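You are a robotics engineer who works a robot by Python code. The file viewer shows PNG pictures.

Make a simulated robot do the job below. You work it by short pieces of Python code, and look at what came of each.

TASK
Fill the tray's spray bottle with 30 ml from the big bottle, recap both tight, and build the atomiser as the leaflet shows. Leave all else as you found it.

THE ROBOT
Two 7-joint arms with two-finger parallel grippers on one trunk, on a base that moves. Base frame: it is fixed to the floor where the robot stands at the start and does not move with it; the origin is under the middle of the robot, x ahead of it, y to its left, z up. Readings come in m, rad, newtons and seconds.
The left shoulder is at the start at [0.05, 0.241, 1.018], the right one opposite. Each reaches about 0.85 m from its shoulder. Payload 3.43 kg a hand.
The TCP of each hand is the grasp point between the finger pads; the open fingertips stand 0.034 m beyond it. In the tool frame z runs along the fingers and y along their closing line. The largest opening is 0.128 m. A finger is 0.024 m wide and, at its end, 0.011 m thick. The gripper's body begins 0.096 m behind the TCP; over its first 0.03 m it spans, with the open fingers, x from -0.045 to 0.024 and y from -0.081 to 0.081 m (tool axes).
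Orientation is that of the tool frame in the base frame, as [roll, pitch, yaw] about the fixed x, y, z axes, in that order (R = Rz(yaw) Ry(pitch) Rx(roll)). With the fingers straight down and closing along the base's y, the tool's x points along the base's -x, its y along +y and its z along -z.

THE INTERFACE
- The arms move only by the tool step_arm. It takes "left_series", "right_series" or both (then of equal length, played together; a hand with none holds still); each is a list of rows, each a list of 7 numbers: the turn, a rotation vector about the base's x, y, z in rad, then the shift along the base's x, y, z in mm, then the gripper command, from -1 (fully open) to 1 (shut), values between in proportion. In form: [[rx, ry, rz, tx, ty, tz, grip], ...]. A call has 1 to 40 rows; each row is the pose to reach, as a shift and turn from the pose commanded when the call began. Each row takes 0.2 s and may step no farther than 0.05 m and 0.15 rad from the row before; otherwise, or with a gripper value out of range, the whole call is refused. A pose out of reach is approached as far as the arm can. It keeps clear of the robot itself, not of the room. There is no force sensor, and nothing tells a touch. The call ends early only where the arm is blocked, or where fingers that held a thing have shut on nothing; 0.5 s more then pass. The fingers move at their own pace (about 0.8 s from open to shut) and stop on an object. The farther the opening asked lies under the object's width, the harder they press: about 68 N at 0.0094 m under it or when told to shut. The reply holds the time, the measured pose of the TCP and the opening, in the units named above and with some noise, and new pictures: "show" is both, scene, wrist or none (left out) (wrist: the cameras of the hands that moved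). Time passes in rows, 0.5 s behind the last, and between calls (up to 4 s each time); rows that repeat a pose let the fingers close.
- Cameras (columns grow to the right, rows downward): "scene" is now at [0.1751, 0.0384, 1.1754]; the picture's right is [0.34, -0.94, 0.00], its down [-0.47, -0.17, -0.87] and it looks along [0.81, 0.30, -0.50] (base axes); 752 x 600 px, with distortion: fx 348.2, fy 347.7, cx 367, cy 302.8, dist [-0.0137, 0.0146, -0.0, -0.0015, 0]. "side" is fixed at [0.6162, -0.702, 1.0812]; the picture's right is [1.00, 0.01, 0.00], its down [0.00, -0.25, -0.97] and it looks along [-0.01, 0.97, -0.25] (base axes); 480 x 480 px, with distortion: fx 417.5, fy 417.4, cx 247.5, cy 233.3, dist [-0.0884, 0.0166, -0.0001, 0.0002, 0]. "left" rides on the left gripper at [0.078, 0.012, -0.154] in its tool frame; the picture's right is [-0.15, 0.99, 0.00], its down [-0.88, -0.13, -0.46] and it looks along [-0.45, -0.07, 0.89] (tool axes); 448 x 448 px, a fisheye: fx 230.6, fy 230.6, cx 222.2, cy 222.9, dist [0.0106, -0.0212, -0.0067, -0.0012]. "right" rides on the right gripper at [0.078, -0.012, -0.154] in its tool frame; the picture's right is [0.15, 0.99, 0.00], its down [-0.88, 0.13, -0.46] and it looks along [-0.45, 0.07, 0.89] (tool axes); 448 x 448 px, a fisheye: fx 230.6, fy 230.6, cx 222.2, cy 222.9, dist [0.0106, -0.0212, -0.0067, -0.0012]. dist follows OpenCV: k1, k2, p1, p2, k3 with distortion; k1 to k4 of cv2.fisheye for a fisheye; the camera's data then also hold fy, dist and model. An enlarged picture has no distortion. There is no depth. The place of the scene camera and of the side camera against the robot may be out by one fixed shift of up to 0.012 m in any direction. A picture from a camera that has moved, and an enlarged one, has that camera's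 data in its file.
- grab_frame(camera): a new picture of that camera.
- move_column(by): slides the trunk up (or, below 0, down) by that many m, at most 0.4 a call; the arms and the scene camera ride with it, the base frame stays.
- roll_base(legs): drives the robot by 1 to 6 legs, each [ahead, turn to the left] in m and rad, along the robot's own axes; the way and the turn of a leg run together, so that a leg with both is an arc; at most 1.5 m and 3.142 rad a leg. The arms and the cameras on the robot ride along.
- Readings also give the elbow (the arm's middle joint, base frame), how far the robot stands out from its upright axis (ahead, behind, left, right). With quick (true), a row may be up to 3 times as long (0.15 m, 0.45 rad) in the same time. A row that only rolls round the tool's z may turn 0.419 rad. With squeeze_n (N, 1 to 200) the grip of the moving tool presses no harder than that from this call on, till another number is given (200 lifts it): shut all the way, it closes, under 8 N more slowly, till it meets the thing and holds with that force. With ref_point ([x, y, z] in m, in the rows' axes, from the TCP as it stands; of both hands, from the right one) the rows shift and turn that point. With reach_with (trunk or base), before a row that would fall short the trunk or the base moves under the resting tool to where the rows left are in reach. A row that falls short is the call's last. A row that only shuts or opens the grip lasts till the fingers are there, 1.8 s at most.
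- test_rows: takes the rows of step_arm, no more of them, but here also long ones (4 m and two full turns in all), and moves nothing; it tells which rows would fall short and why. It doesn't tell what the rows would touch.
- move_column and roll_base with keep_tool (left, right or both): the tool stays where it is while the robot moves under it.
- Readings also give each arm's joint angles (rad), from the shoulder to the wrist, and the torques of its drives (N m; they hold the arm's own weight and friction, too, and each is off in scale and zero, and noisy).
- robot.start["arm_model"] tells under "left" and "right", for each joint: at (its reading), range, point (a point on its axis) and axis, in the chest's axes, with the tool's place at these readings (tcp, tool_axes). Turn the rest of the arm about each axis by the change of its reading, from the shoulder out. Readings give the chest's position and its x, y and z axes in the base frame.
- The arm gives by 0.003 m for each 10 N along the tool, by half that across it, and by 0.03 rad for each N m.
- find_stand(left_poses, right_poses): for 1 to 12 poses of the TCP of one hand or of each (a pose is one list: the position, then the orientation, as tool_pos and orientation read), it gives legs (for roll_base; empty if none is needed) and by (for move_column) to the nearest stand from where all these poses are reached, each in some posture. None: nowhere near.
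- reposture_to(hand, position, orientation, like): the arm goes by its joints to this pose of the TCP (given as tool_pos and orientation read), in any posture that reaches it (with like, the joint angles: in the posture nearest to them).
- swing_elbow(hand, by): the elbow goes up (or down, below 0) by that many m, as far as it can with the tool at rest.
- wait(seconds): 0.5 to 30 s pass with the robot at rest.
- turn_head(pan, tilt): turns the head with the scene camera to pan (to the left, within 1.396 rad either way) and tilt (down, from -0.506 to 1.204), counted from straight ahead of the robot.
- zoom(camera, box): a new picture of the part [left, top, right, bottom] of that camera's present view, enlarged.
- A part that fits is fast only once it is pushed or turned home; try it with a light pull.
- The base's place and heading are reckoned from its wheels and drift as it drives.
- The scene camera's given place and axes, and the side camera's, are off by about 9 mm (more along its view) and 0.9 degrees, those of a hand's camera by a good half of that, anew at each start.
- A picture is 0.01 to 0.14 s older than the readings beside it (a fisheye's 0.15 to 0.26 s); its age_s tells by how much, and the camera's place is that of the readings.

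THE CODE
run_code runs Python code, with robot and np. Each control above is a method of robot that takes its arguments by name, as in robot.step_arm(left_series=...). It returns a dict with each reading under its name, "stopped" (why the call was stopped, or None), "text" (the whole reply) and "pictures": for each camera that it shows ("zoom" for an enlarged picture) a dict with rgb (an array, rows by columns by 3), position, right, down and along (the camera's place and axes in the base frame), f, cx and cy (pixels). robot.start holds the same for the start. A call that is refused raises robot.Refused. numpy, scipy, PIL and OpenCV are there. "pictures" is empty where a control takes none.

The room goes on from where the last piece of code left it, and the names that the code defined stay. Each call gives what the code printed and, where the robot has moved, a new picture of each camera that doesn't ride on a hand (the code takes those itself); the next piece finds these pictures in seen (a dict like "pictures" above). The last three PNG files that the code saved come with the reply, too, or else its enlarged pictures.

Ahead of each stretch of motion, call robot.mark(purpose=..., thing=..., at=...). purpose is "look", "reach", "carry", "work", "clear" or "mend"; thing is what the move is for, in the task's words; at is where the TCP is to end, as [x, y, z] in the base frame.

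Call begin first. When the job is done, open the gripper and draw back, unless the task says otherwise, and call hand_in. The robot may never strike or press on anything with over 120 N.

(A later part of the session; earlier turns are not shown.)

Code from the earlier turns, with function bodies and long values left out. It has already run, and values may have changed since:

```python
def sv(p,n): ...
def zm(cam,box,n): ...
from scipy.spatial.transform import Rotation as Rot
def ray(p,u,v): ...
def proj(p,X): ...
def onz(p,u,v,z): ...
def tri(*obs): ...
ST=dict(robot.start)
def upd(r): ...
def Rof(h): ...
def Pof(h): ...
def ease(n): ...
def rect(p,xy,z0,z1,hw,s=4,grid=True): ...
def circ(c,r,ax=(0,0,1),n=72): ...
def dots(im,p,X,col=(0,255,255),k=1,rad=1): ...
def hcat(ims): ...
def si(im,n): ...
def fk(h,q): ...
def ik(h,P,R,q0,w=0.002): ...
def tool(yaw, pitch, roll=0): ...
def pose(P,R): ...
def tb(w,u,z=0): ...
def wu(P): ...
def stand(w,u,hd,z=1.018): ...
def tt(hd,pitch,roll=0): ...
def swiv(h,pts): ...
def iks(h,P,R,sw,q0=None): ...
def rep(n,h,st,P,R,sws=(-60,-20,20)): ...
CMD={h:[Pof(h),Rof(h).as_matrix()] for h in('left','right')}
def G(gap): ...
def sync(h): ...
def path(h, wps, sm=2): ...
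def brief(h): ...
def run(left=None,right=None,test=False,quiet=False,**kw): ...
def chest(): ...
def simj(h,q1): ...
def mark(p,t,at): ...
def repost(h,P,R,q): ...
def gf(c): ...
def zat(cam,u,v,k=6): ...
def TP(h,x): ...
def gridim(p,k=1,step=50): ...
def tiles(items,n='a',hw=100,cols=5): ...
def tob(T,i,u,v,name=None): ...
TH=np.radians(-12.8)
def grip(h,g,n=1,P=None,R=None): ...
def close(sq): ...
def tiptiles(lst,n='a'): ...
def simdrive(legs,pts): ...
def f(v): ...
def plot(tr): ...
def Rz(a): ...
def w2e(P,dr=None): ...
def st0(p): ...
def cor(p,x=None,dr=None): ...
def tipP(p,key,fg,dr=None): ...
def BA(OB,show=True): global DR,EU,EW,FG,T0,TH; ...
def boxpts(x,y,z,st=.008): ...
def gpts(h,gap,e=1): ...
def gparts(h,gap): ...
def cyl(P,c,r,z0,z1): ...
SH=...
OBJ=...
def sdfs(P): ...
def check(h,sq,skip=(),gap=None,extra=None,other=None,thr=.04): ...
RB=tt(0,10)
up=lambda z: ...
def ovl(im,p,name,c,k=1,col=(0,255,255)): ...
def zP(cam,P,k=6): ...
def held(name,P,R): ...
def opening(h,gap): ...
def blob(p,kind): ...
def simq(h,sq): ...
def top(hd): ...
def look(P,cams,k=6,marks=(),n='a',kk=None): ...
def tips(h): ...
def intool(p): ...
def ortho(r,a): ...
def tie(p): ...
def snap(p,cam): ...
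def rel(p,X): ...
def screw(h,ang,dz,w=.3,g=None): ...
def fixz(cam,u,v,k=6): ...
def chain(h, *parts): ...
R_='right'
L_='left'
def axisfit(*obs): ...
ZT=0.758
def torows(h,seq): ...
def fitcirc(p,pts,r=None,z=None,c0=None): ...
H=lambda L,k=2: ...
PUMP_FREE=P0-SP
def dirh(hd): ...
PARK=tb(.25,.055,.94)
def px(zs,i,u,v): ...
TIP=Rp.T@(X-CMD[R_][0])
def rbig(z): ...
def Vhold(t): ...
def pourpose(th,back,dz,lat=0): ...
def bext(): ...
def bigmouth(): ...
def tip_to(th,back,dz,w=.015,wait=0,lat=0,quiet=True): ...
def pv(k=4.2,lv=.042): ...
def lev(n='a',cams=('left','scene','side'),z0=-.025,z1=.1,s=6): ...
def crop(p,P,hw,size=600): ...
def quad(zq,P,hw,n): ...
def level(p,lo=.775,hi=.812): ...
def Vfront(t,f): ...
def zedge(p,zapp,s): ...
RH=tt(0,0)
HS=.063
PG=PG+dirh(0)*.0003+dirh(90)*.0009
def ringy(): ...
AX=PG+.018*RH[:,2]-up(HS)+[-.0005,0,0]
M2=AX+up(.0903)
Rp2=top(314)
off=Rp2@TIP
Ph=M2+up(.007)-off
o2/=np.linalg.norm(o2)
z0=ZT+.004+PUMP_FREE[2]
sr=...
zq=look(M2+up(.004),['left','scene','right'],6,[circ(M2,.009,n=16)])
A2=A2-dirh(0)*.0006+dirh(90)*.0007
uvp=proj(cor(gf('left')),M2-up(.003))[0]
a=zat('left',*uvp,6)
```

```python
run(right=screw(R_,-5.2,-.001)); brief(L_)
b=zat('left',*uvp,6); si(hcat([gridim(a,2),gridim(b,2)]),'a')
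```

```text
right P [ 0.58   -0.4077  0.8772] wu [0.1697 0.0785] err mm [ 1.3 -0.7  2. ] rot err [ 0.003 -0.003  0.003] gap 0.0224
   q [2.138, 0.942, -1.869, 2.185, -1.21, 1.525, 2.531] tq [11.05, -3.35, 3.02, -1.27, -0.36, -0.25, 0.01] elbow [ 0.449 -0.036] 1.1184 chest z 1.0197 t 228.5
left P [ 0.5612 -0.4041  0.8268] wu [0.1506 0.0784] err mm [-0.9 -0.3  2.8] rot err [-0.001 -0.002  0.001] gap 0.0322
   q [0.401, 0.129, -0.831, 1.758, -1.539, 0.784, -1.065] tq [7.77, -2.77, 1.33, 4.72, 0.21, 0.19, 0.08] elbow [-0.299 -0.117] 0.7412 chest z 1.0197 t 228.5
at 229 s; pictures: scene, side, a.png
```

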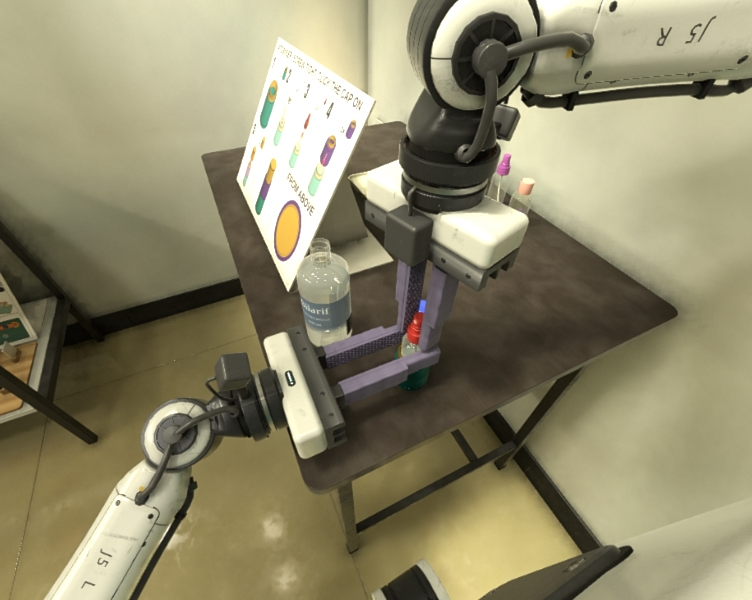

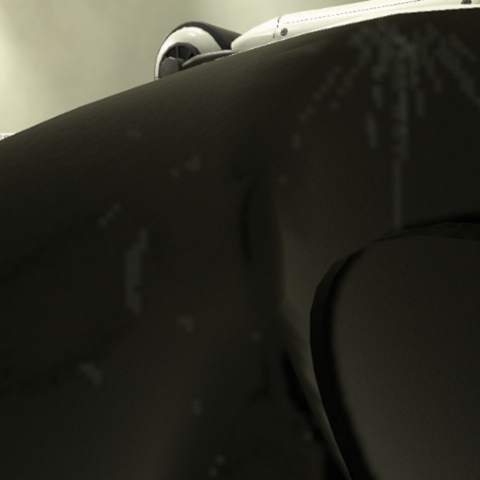

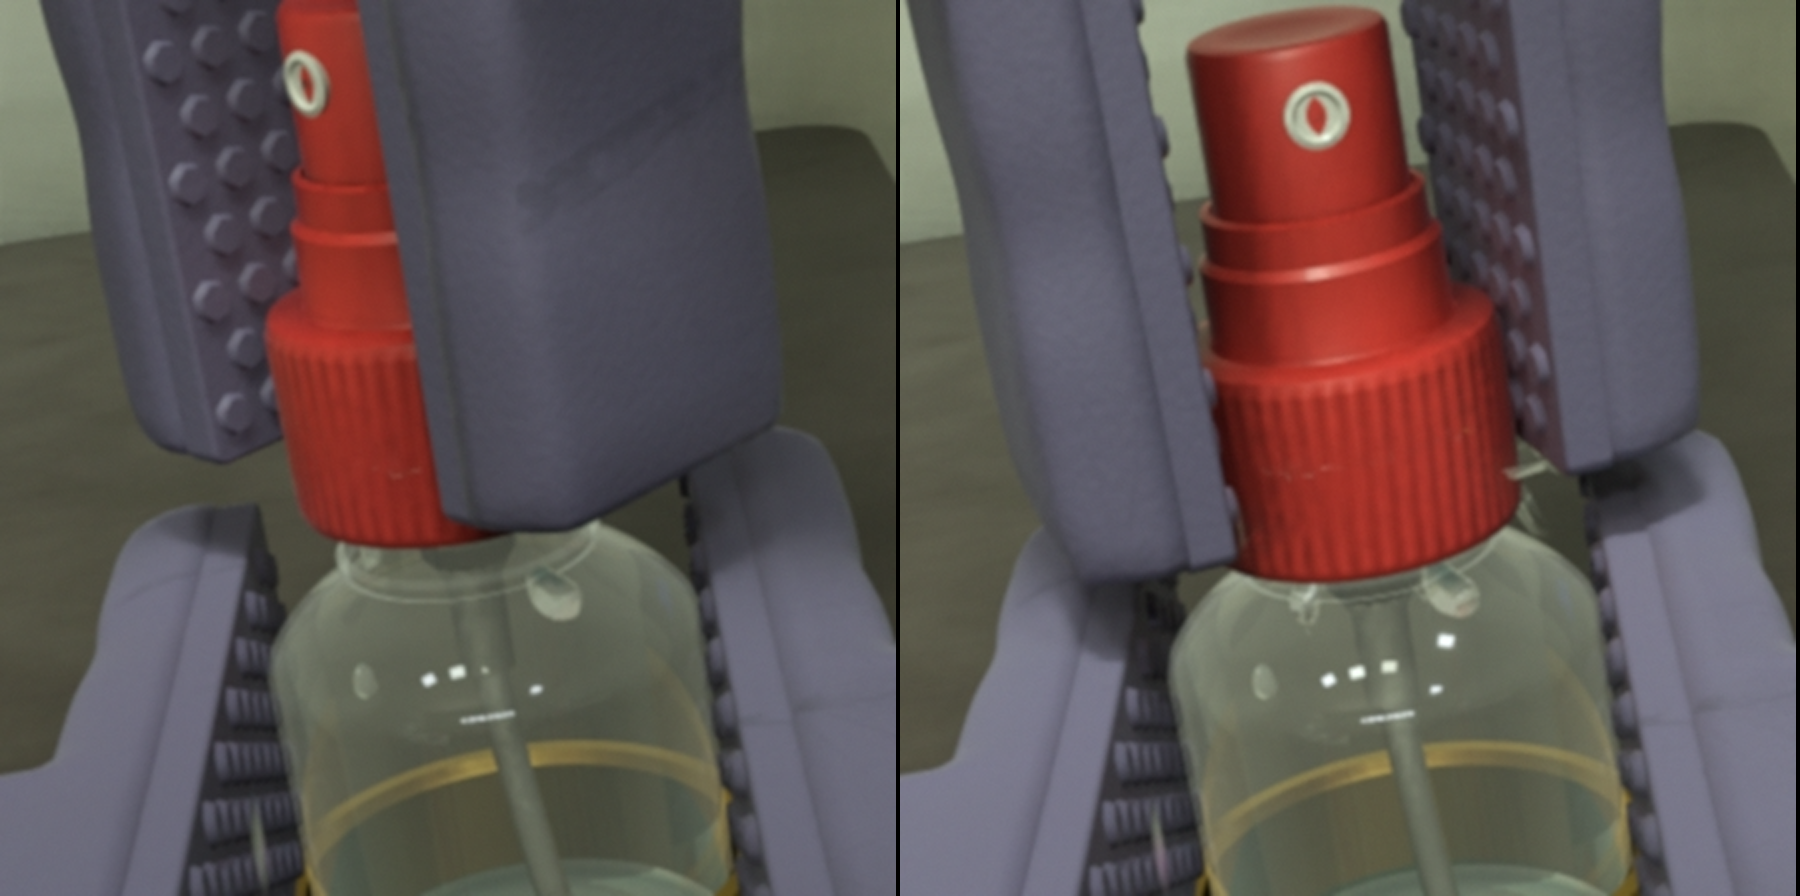

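```python
sq=chain(R_,lambda:[(CMD[R_][0]+up(.0013),CMD[R_][1],1.)],lambda:grip(R_,G(.035)),lambda:screw(R_,5.0,0,.38),lambda:grip(R_,1.))
run(right=sq,squeeze_n=30)
def tq7(): return ST['right_joint torques'][6]
def yawerr(h): return Rot.from_matrix(Rof(h).as_matrix()@CMD[h][1].T).as_rotvec()[2]
def tighten(lim,maxang,step=.2,pitch=.0029):
    tot=0
    while tot<maxang and tq7()<lim:
        r=run(right=[(CMD[R_][0]-up(pitch*step/6.283),Rz(-step)@CMD[R_][1],1.)],quiet=True); tot+=step
        print(round(tot,2),'tq7',tq7(),'q7',ST['right_joint angles'][6],'yaw err R,L',round(yawerr(R_),3),round(yawerr(L_),3),'z',Pof(R_)[2],'gap',ST['right_finger_gap'])
        if r['stopped']: break
    return tot
run(right=screw(R_,-2.6,-.0015))
tighten(.3,1.8)
b=zat('left',*uvp,6); si(gridim(b,2),'a')
```

```text
right P [ 0.58   -0.4074  0.8774] wu [0.1696 0.0788] err mm [ 1.3 -0.4  0.9] rot err [ 0.002 -0.003  0.003] gap 0.0224
   q [1.796, 0.963, -1.477, 2.185, -1.306, 1.723, -2.403] tq [13.43, -1.67, 4.14, -0.8, 0.01, -0.05, -0.03] elbow [ 0.448 -0.018] 1.0663 chest z 1.0191 t 233.8
right P [ 0.5805 -0.4078  0.876 ] wu [0.1702 0.0785] err mm [ 1.8 -0.8  1. ] rot err [-0.001 -0.    -0.003] gap 0.0224
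   q [1.969, 0.967, -1.679, 2.183, -1.257, 1.623, 0.168] tq [12.62, -2.28, 3.98, -1.42, -0.57, -1.12, -0.03] elbow [ 0.451 -0.027] 1.0916 chest z 1.0193 t 236.4
0.2 tq7 -0.03 q7 0.367 yaw err R,L -0.005 0.002 z 0.8759 gap 0.0224
0.4 tq7 -0.07 q7 0.569 yaw err R,L -0.004 0.003 z 0.8759 gap 0.0224
0.6 tq7 -0.04 q7 0.771 yaw err R,L -0.007 0.003 z 0.8757 gap 0.0224
0.8 tq7 -0.02 q7 0.96 yaw err R,L -0.001 -0.0 z 0.8755 gap 0.0224
1.0 tq7 -0.05 q7 1.159 yaw err R,L -0.005 0.003 z 0.8754 gap 0.0224
1.2 tq7 0.0 q7 1.349 yaw err R,L 0.002 0.004 z 0.8761 gap 0.0224
1.4 tq7 0.28 q7 1.541 yaw err R,L 0.008 -0.004 z 0.8772 gap 0.0224
1.6 tq7 0.33 q7 1.735 yaw err R,L 0.009 -0.009 z 0.8772 gap 0.0224
at 241 s; pictures: scene, side, a.png
```

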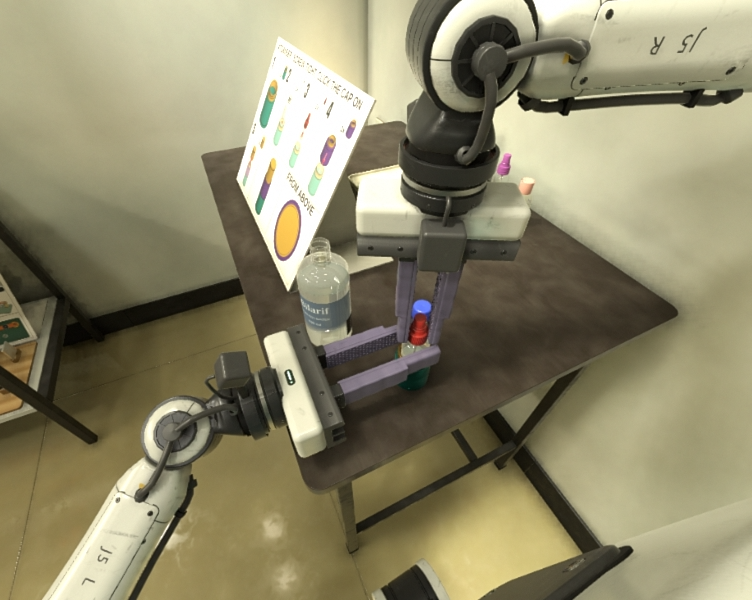

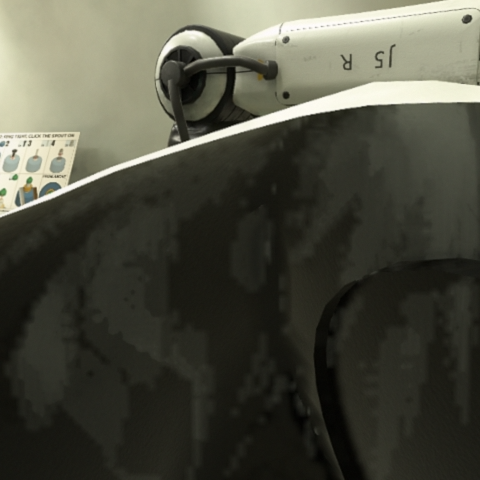

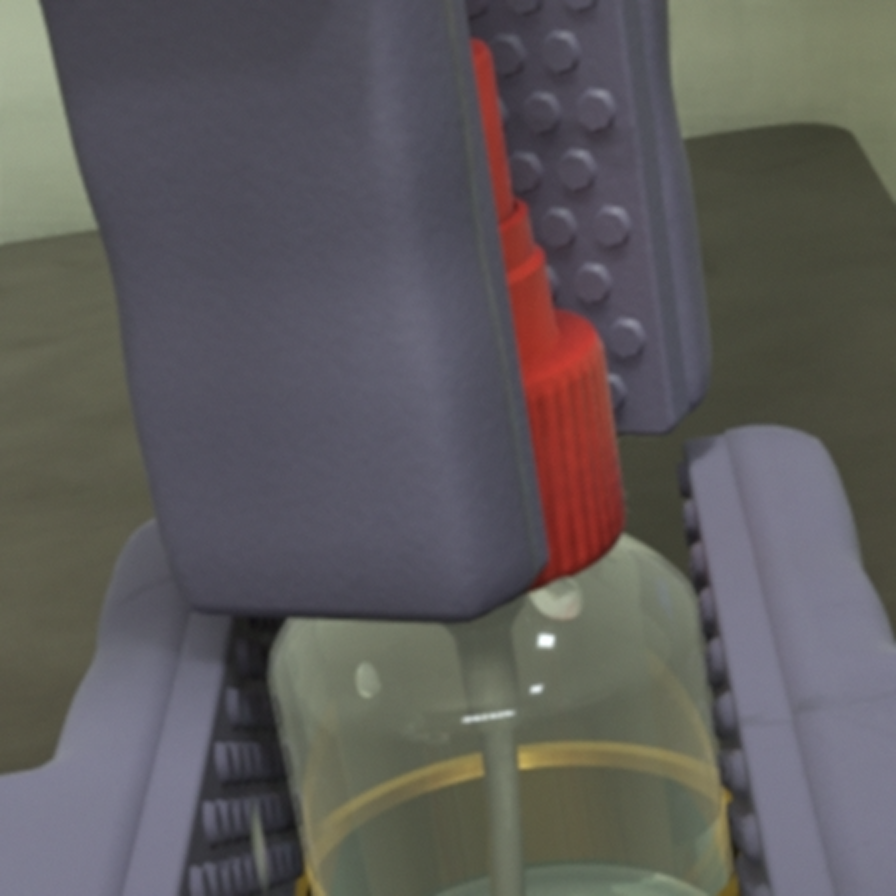

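```python
def rz(): return zat('right',222,208,6)
r0=rz(); l0=zat('left',*uvp,6)
run(right=grip(R_,1.),squeeze_n=50); 
tighten(.55,.29,step=.1); brief(L_); brief(R_)
r1=rz(); l1=zat('left',*uvp,6); si(np.vstack([hcat([r0['rgb'],r1['rgb']]),hcat([l0['rgb'],l1['rgb']])]),'a')
```

```text
right P [ 0.5785 -0.408   0.8758] wu [0.1683 0.078 ] err mm [-0.2 -1.   1.5] rot err [-0.003  0.     0.008] gap 0.0222
   q [2.082, 0.951, -1.812, 2.183, -1.225, 1.557, 1.735] tq [11.59, -1.98, 3.39, -2.17, -0.6, -0.21, 0.32] elbow [ 0.445 -0.034] 1.1126 chest z 1.0193 t 241.6
0.1 tq7 0.32 q7 1.836 yaw err R,L 0.01 -0.009 z 0.876 gap 0.0222
0.2 tq7 0.3 q7 1.937 yaw err R,L 0.011 -0.005 z 0.8759 gap 0.0222
0.3 tq7 0.42 q7 2.033 yaw err R,L 0.012 -0.009 z 0.8759 gap 0.0222
left P [ 0.5625 -0.4048  0.8251] wu [0.152  0.0779] err mm [ 0.4 -1.   1.1] rot err [ 0.001 -0.008 -0.009] gap 0.0316
   q [0.405, 0.124, -0.827, 1.749, -1.524, 0.792, -1.08] tq [7.06, -2.76, 2.31, 4.83, 0.48, 0.12, 0.04] elbow [-0.295 -0.117] 0.7398 chest z 1.0193 t 243.8
right P [ 0.5784 -0.4081  0.8759] wu [0.1682 0.0778] err mm [-0.3 -1.1  1.8] rot err [-0.003 -0.002  0.012] gap 0.0222
   q [2.093, 0.944, -1.824, 2.185, -1.223, 1.548, 2.033] tq [12.48, -2.55, 3.44, -2.13, -0.83, -0.02, 0.42] elbow [ 0.447 -0.03 ] 1.1129 chest z 1.0193 t 243.8
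at 244 s; pictures: scene, side, a.png
```

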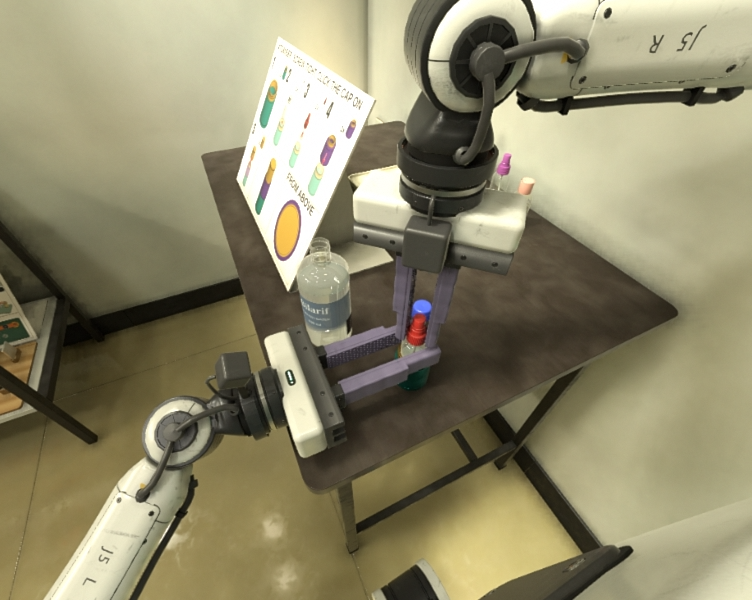

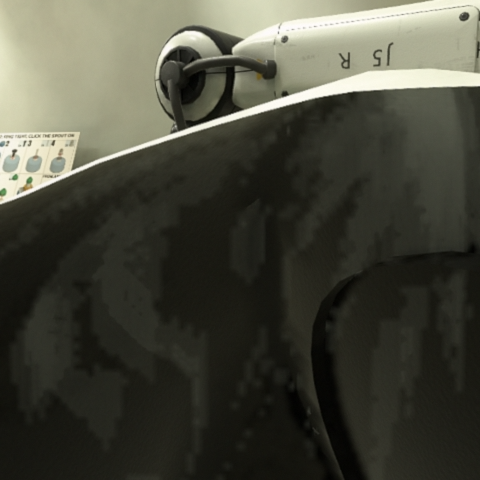

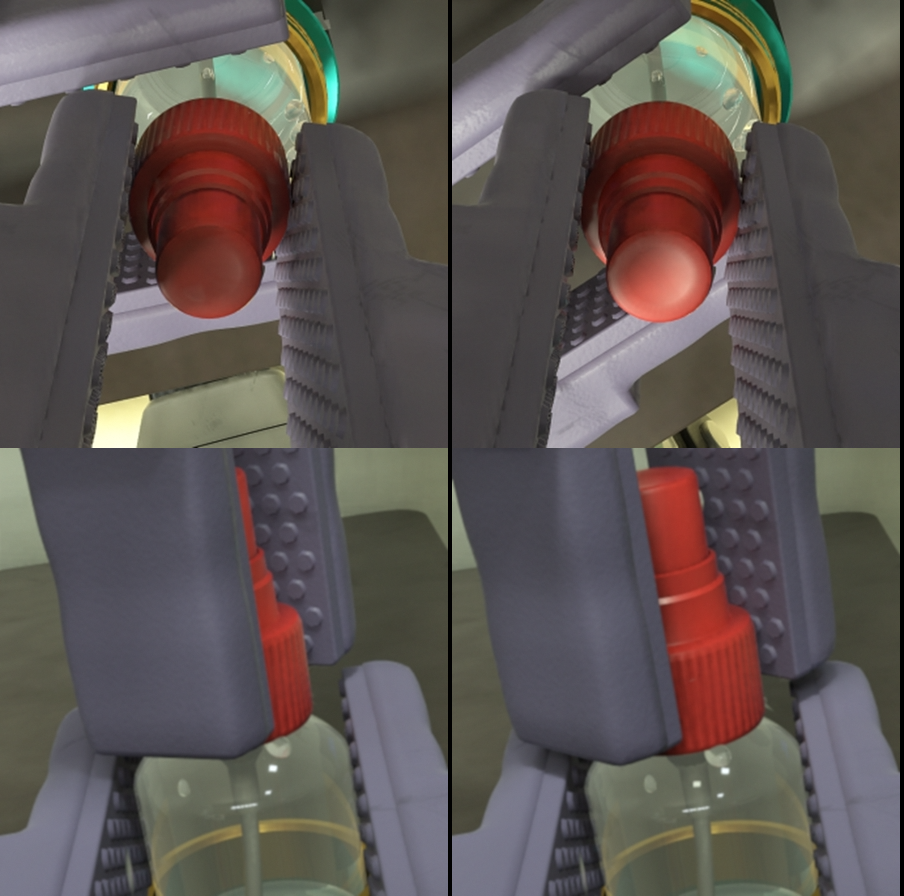

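```python
run(left=grip(L_,1.),squeeze_n=50,quiet=True)
r0=rz(); l0=zat('left',*uvp,6)
tighten(.65,.23,step=.08); brief(L_); brief(R_)
r1=rz(); l1=zat('left',*uvp,6); si(np.vstack([hcat([r0['rgb'],r1['rgb']]),hcat([l0['rgb'],l1['rgb']])]),'a')
```

```text
0.08 tq7 0.48 q7 2.112 yaw err R,L 0.019 -0.014 z 0.8759 gap 0.0222
0.16 tq7 0.57 q7 2.182 yaw err R,L 0.024 -0.017 z 0.8759 gap 0.0224
0.24 tq7 0.57 q7 2.262 yaw err R,L 0.022 -0.02 z 0.876 gap 0.0224
left P [ 0.561  -0.4051  0.8253] wu [0.1506 0.0774] err mm [-1.1 -1.3  1.3] rot err [-0.    -0.007 -0.02 ] gap 0.0315
   q [0.408, 0.124, -0.826, 1.744, -1.511, 0.805, -1.087] tq [7.68, -2.7, 2.51, 4.44, 0.08, -0.45, 0.12] elbow [-0.295 -0.114] 0.7427 chest z 1.0193 t 246.0
right P [ 0.5788 -0.4081  0.876 ] wu [0.1686 0.0779] err mm [ 0.1 -1.1  2. ] rot err [-0.005 -0.004  0.022] gap 0.0224
   q [2.103, 0.944, -1.834, 2.183, -1.218, 1.545, 2.262] tq [11.66, -1.53, 3.34, -1.97, -0.16, -0.76, 0.57] elbow [ 0.449 -0.031] 1.1137 chest z 1.0193 t 246.0
at 246 s; pictures: scene, side, a.png
```

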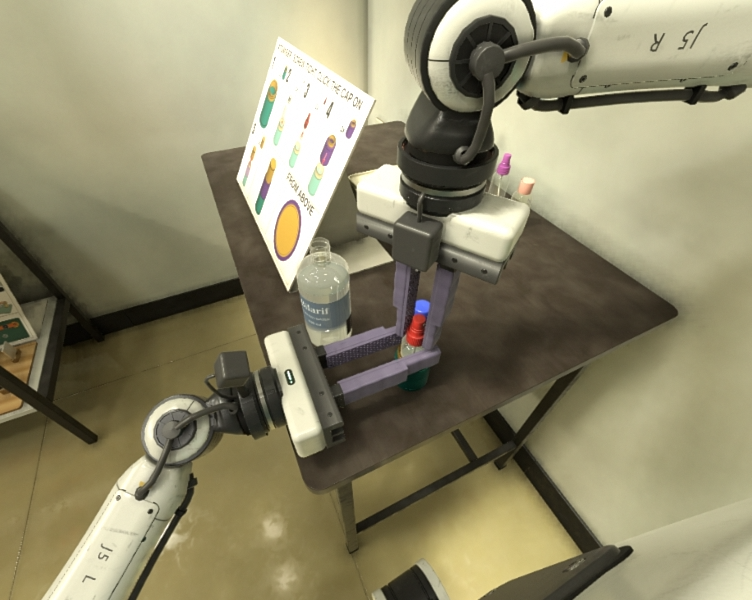

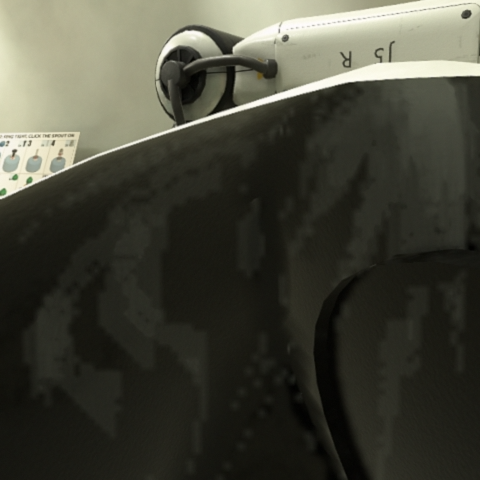

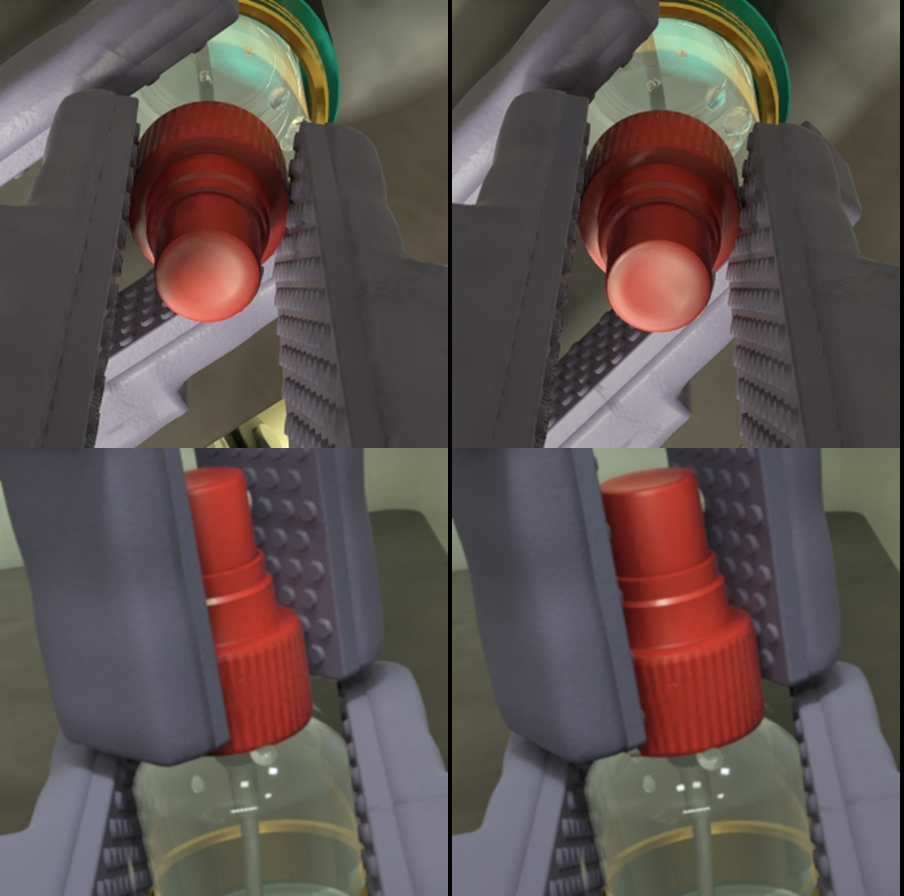

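```python
Pt=CMD[R_][0].copy(); Rt=Rz(.025)@CMD[R_][1]
mark('work','spray bottle',Pt)
run(left=[(PG+up(.0045),RH,1.),(PG+up(.0045),RH,G(.07))],right=[(Pt,Rt,1.)],quiet=True)
uvg=proj(cor(gf('left')),AX+up(.065))[0]; l0=zat('left',*uvg,4.5)
run(right=path(R_,[(Pt-up(.006),None,None,.003)],sm=1)); l1=zat('left',*uvg,4.5)
run(right=path(R_,[(Pt+up(.005),None,None,.004)],sm=1)); l2_=zat('left',*uvg,4.5)
si(hcat([l0['rgb'],l1['rgb'],l2_['rgb']]),'a')
```

```text
right P [ 0.5782 -0.4076  0.8745] wu [0.1679 0.0783] err mm [-0.5 -0.6  6.5] rot err [ 0.002 -0.004 -0.005] gap 0.0224
   q [2.101, 0.946, -1.834, 2.187, -1.227, 1.543, 2.267] tq [6.58, -4.06, 1.25, -0.17, -0.49, -0.74, -0.02] elbow [ 0.447 -0.03 ] 1.1132 chest z 1.0195 t 247.8
right P [ 0.5788 -0.4071  0.879 ] wu [0.1684 0.0789] err mm [ 0.1 -0.1 -0. ] rot err [ 0.002 -0.003  0.001] gap 0.0224
   q [2.108, 0.946, -1.826, 2.18, -1.215, 1.555, 2.258] tq [12.88, -2.97, 4.31, -1.79, -0.07, 0.08, -0.12] elbow [ 0.447 -0.035] 1.1167 chest z 1.0192 t 248.9
at 249 s; pictures: scene, side, a.png
```

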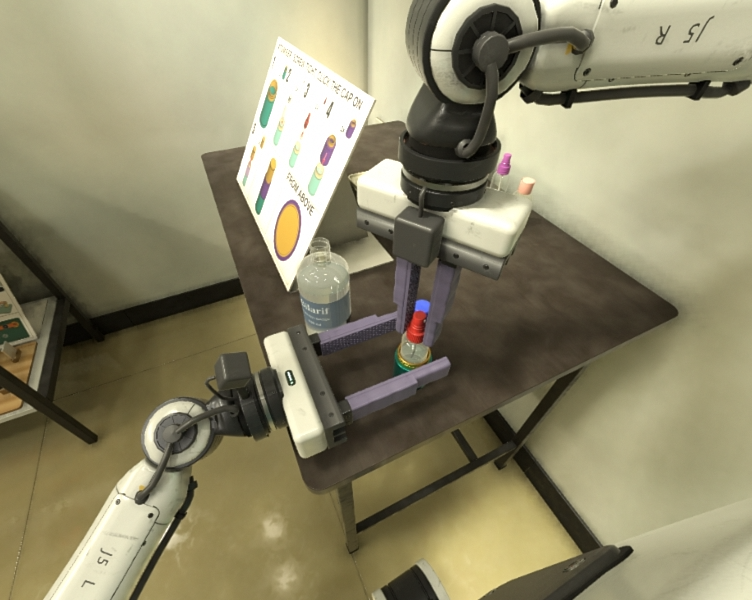

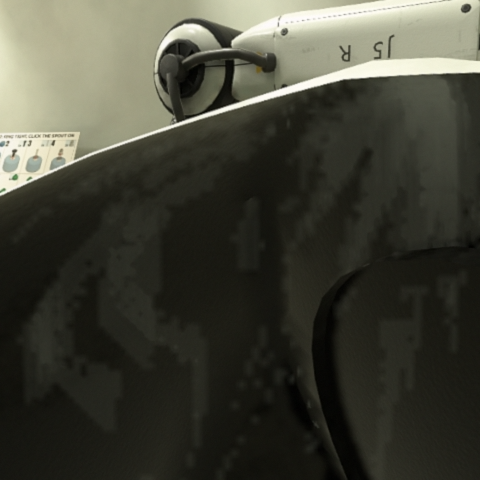

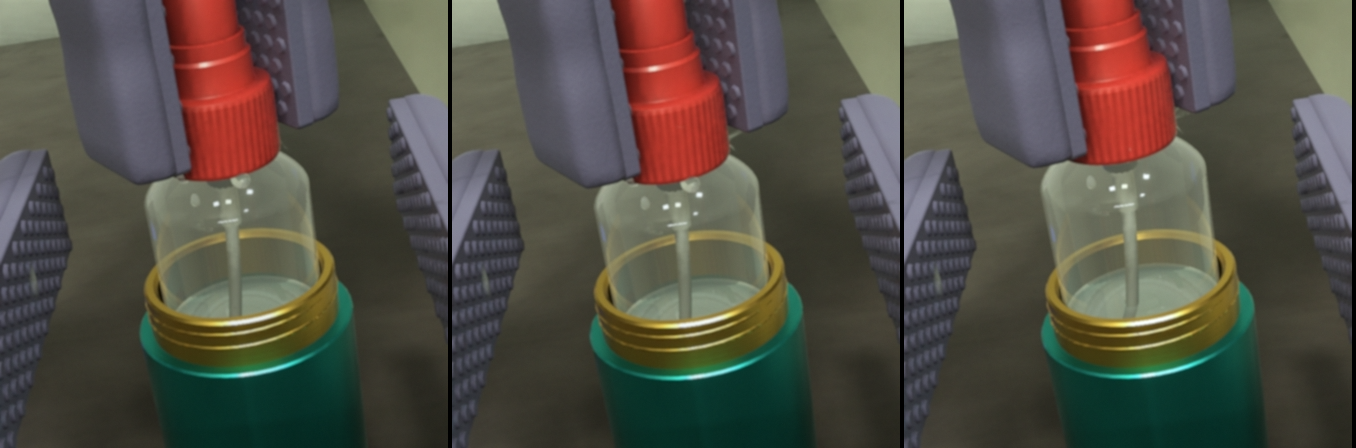

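```python
run(right=path(R_,[(Pt+up(.0003),None,None,.004)],sm=1),quiet=True)
SH['spray']=[(.0163,0,.072),(.012,.072,.09),(.009,.09,.111)]; OBJ['spray']=AX+up(.005)
zq=look(OBJ['blue']+up(.01),['left','scene','right'],6)
for p in zq:
    try: print(p['cam'],wu(onz(cor(p),*blob(p,'blue'),ZT+.0103)))
    except Exception as e: print(p['cam'],'none')
hdR=np.degrees(np.arctan2(Rt[1,0],Rt[0,0])-TH); print(hdR)
```

```text
left none
scene [0.2363 0.164 ]
right [0.2367 0.1658]
32.39124369320035
at 250 s; pictures: scene, side, a.png
```

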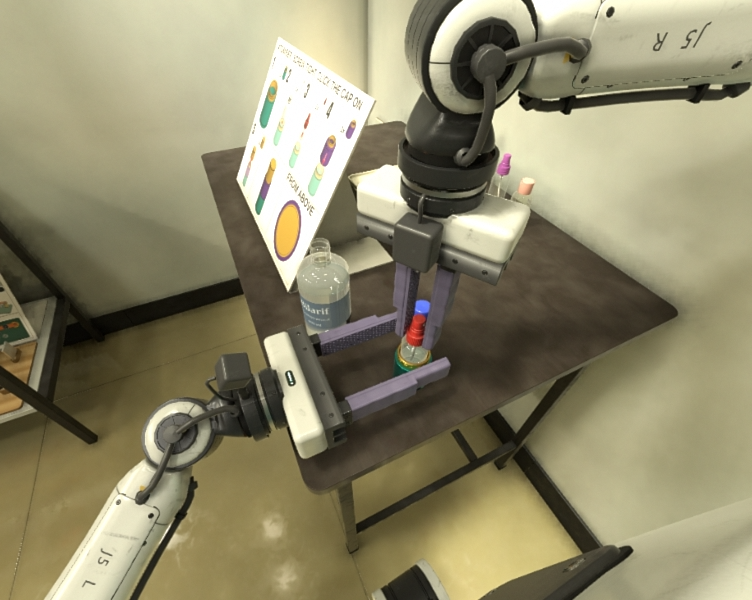

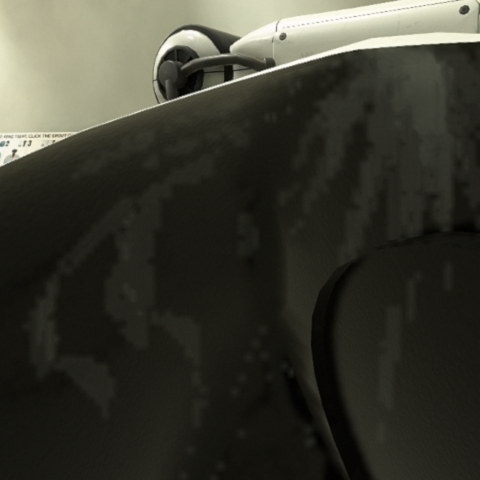

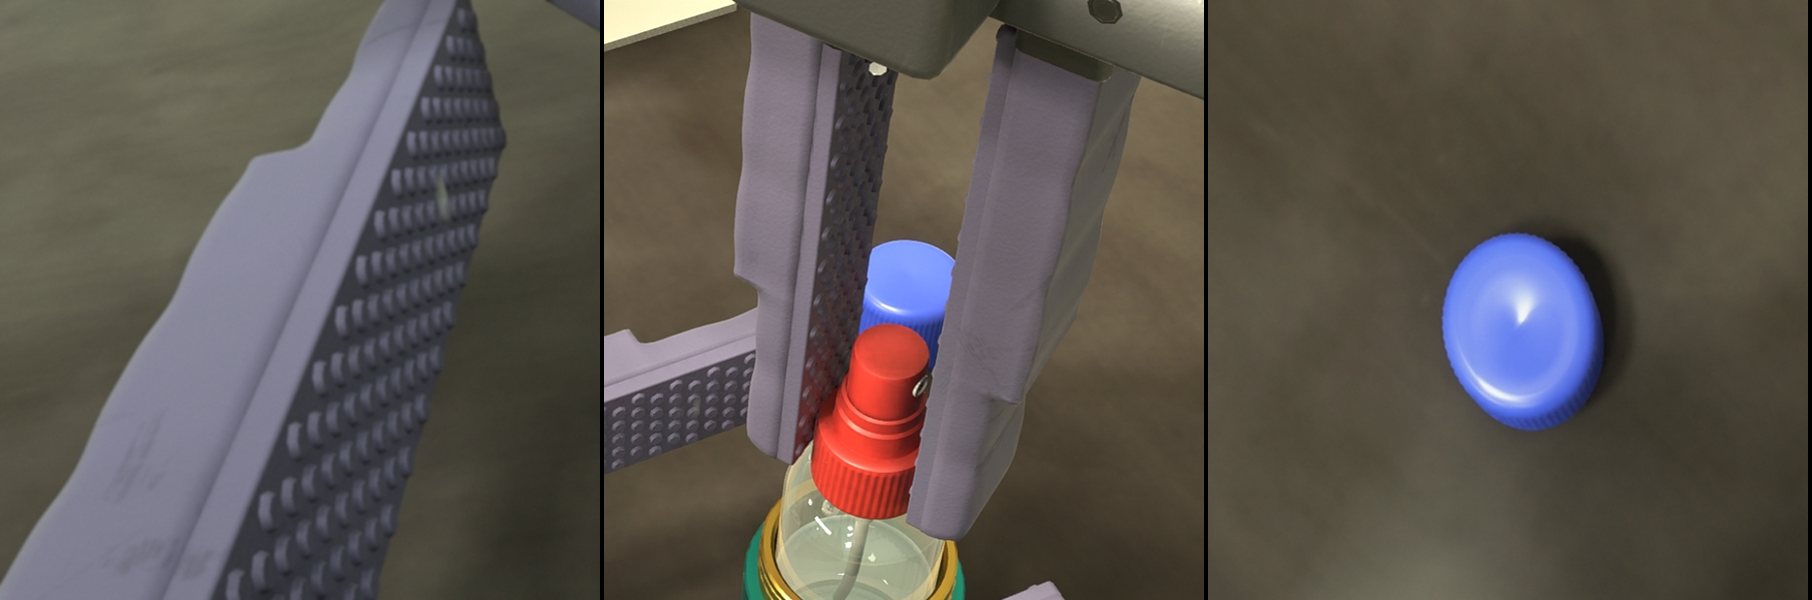

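```python
OBJ['blue']=tb(.2357,.1647,ZT); Pcp=OBJ['blue']+up(.037)
PLb=OBJ['big']+up(.08)
sl=chain(L_,lambda:grip(L_,G(.07)),lambda:path(L_,[(tb(.04,.08,.83),None,None,.03),(tb(.0,.10,.835),tt(0,5),None,.03),(tb(.002,.188,.845),RB,G(.088),.03),(PLb,RB,None,.022)],sm=2))
sr=chain(R_,lambda:grip(R_,G(.046)),lambda:path(R_,[(Pt+up(.05),top(50),None,.02,.145),(Pcp+up(.115),top(105),None,.03,.145),(Pcp+up(.03),top(160),None,.03,.145),(Pcp,top(175),None,.012,.145)],sm=2))
check(L_,sl,other=sr); check(R_,sr,other=sl)
mark('reach','big bottle cap',Pcp)
run(left=sl,right=sr)
zq=look(OBJ['blue']+up(.01),['right','scene'],6,[tips(R_)])
cr=rel(zq[0],onz(cor(zq[0]),*blob(zq[0],'blue'),ZT+.0103)); print(cr)
zs=look(OBJ['big']+up(.145),['left','scene'],5,[circ(OBJ['big']+up(.159),.0111,n=24)],n='b')
```

```text
left 16 {'table': (0.0205, 0), 'spray': (0.0185, 1), 'green': (0.0149, 1), 'big': (0.0118, 13), 'otherhand': (0.0028, 0), 'leaflet': (0.0386, 15)}
right 22 {'spray': (0.0082, 0), 'green': (0.0284, 0), 'otherhand': (0.0028, 0), 'leaflet': (0.0385, 18), 'blue': (0.0085, 21), 'table': (0.003, 21), 'big': (0.0352, 21)}
left P [ 0.5311 -0.285   0.8387] wu [0.0977 0.1893] err mm [0.4 0.2 0.7] rot err [-0.002 -0.003 -0.002] gap 0.0875
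   q [0.716, 0.166, -0.754, 1.485, -1.424, 0.984, -1.031] tq [12.36, -2.1, 4.45, 4.9, 0.77, -0.54, 0.04] elbow [-0.314 -0.04 ] 0.7945 chest z 1.0178 t 255.2
right P [ 0.6627 -0.3364  0.7957] wu [0.2368 0.1647] err mm [ 1.1 -0.2  0.7] rot err [0.001 0.004 0.   ] gap 0.046
   q [1.763, 1.038, -1.768, 1.913, -1.487, 1.508, -0.56] tq [13.96, -2.03, 4.68, 0.2, -0.18, -0.11, -0.06] elbow [ 0.463 -0.032] 1.0502 chest z 1.0178 t 255.2
[0.0019 0.0002 0.027 ]
at 255 s; pictures: scene, side, a.png, b.png
```

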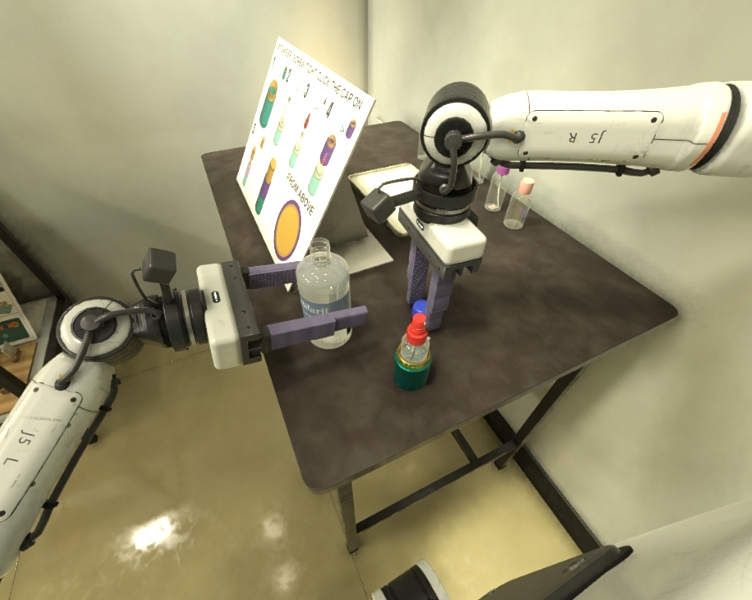

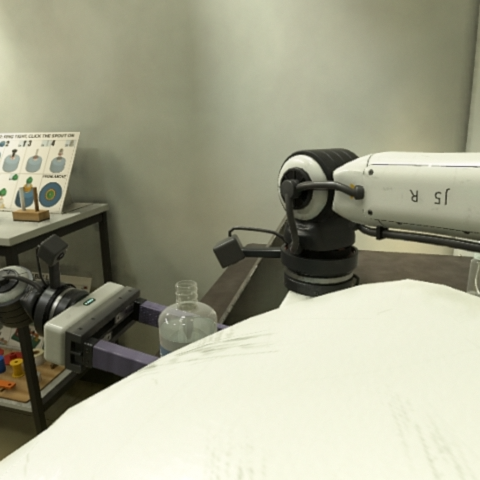

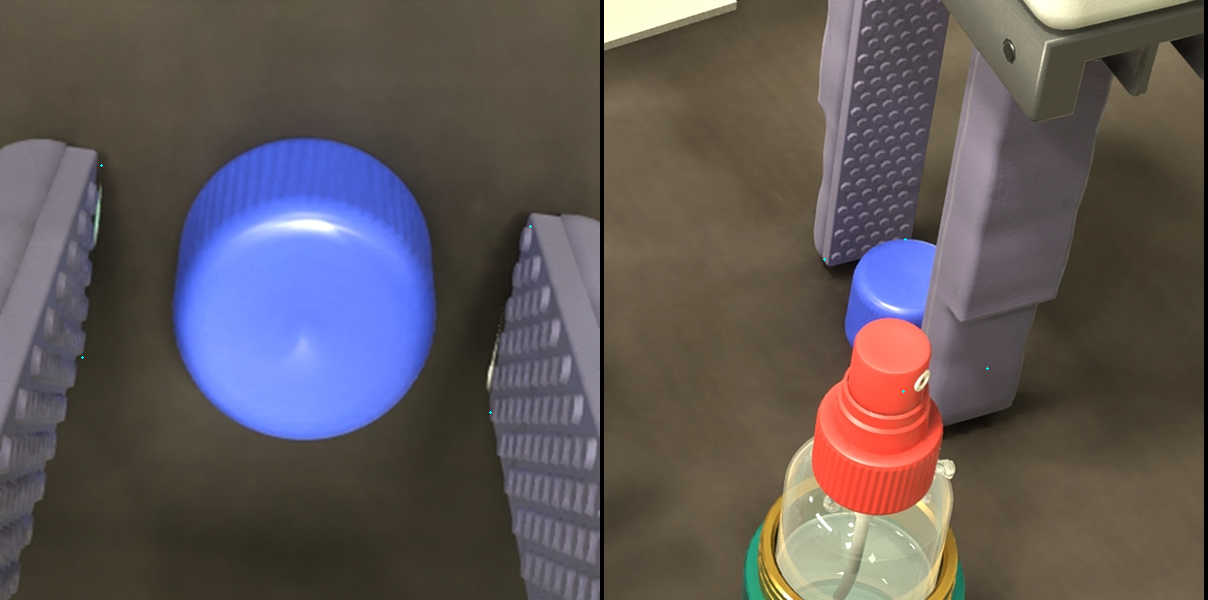

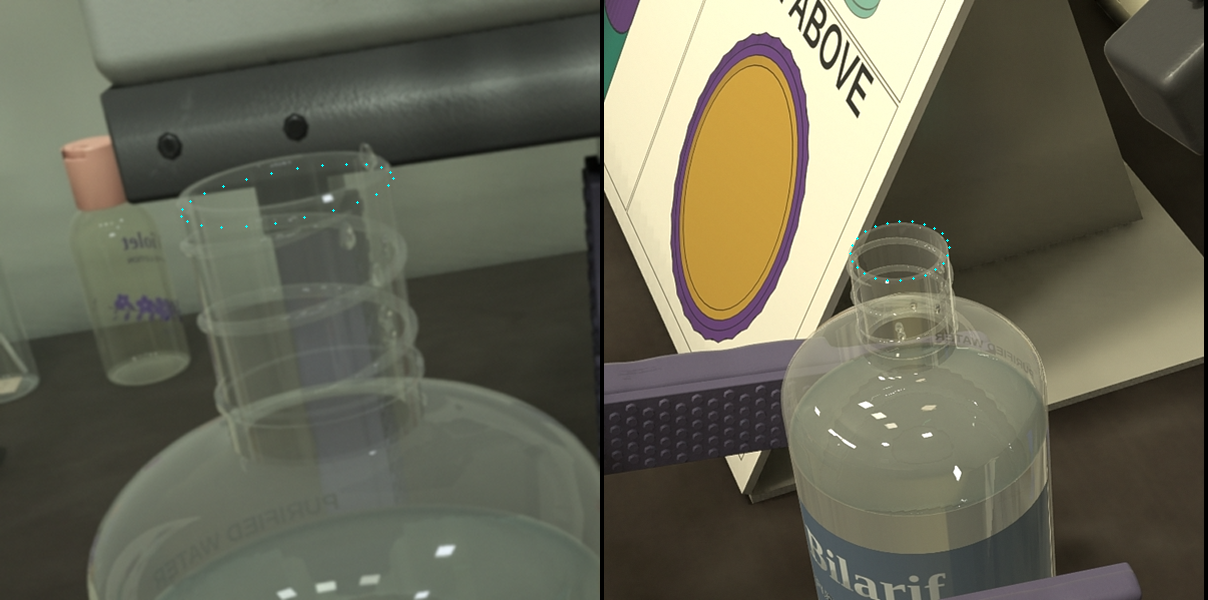

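```python
Pcp=Pcp+CMD[R_][1]@[.0014,0,0]
run(right=[(Pcp,CMD[R_][1],G(.04)),(Pcp,CMD[R_][1],1.)],left=[(PLb,RB,G(.078)),(PLb,RB,1.)],squeeze_n=35)
BA_=np.r_[OBJ['big'][:2],0]; Ph=BA_+up(.9175+.0375+.004)
sr=path(R_,[(Pcp+up(.05),top(195),None,.02,.145),(tb(.2,.17,.96),top(250),None,.03,.145),(Ph+up(.018),top(295),None,.03,.145),(Ph,top(304),None,.008,.145)],sm=2.5)
OBJ.pop('blue'); SH['big']=[(.032,0,.13),(.012,.13,.159)]
check(R_,sr,gap=.028,extra=circ([0,0,.0375],.0145))
mark('carry','big bottle cap',Ph)
run(right=sr); upd(robot.wait(seconds=.5))
zq=look(BA_+up(.92),['left','scene','right'],6)
si(hcat([rect(cor(p),BA_,.88,.955,.025,9) for p in zq]),'b')
```

```text
left P [ 0.531  -0.2846  0.8387] wu [0.0975 0.1896] err mm [0.3 0.6 0.7] rot err [-0.003 -0.002  0.   ] gap 0.0635
   q [0.717, 0.166, -0.756, 1.484, -1.424, 0.984, -1.03] tq [12.15, -2.26, 4.8, 5.22, 0.87, -0.68, -0.03] elbow [-0.314 -0.037] 0.7962 chest z 1.0178 t 256.9
right P [ 0.66   -0.3376  0.7962] wu [0.2344 0.163 ] err mm [-0.3 -1.8  1.2] rot err [-0.     0.002  0.   ] gap 0.0278
   q [1.763, 1.031, -1.765, 1.913, -1.485, 1.51, -0.555] tq [14.43, -1.2, 4.7, -0.39, -0.07, -0.07, -0.07] elbow [ 0.463 -0.03 ] 1.0459 chest z 1.0178 t 256.9
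right 20 {'table': (0.0035, 0), 'spray': (0.0344, 0), 'leaflet': (0.0381, 4), 'big': (0.0051, 19)}
right P [ 0.53   -0.286   0.9588] wu [0.0968 0.1881] err mm [-0.7 -0.8 -0.2] rot err [-0.003 -0.001 -0.   ] gap 0.0278
   q [1.951, 0.553, -1.538, 1.56, -1.243, 1.805, -2.621] tq [17.18, -0.29, 4.95, -1.08, -0.13, -0.05, -0.06] elbow [0.35  0.044] 1.1195 chest z 1.0181 t 261.2
at 262 s; pictures: scene, side, a.png, b.png
```

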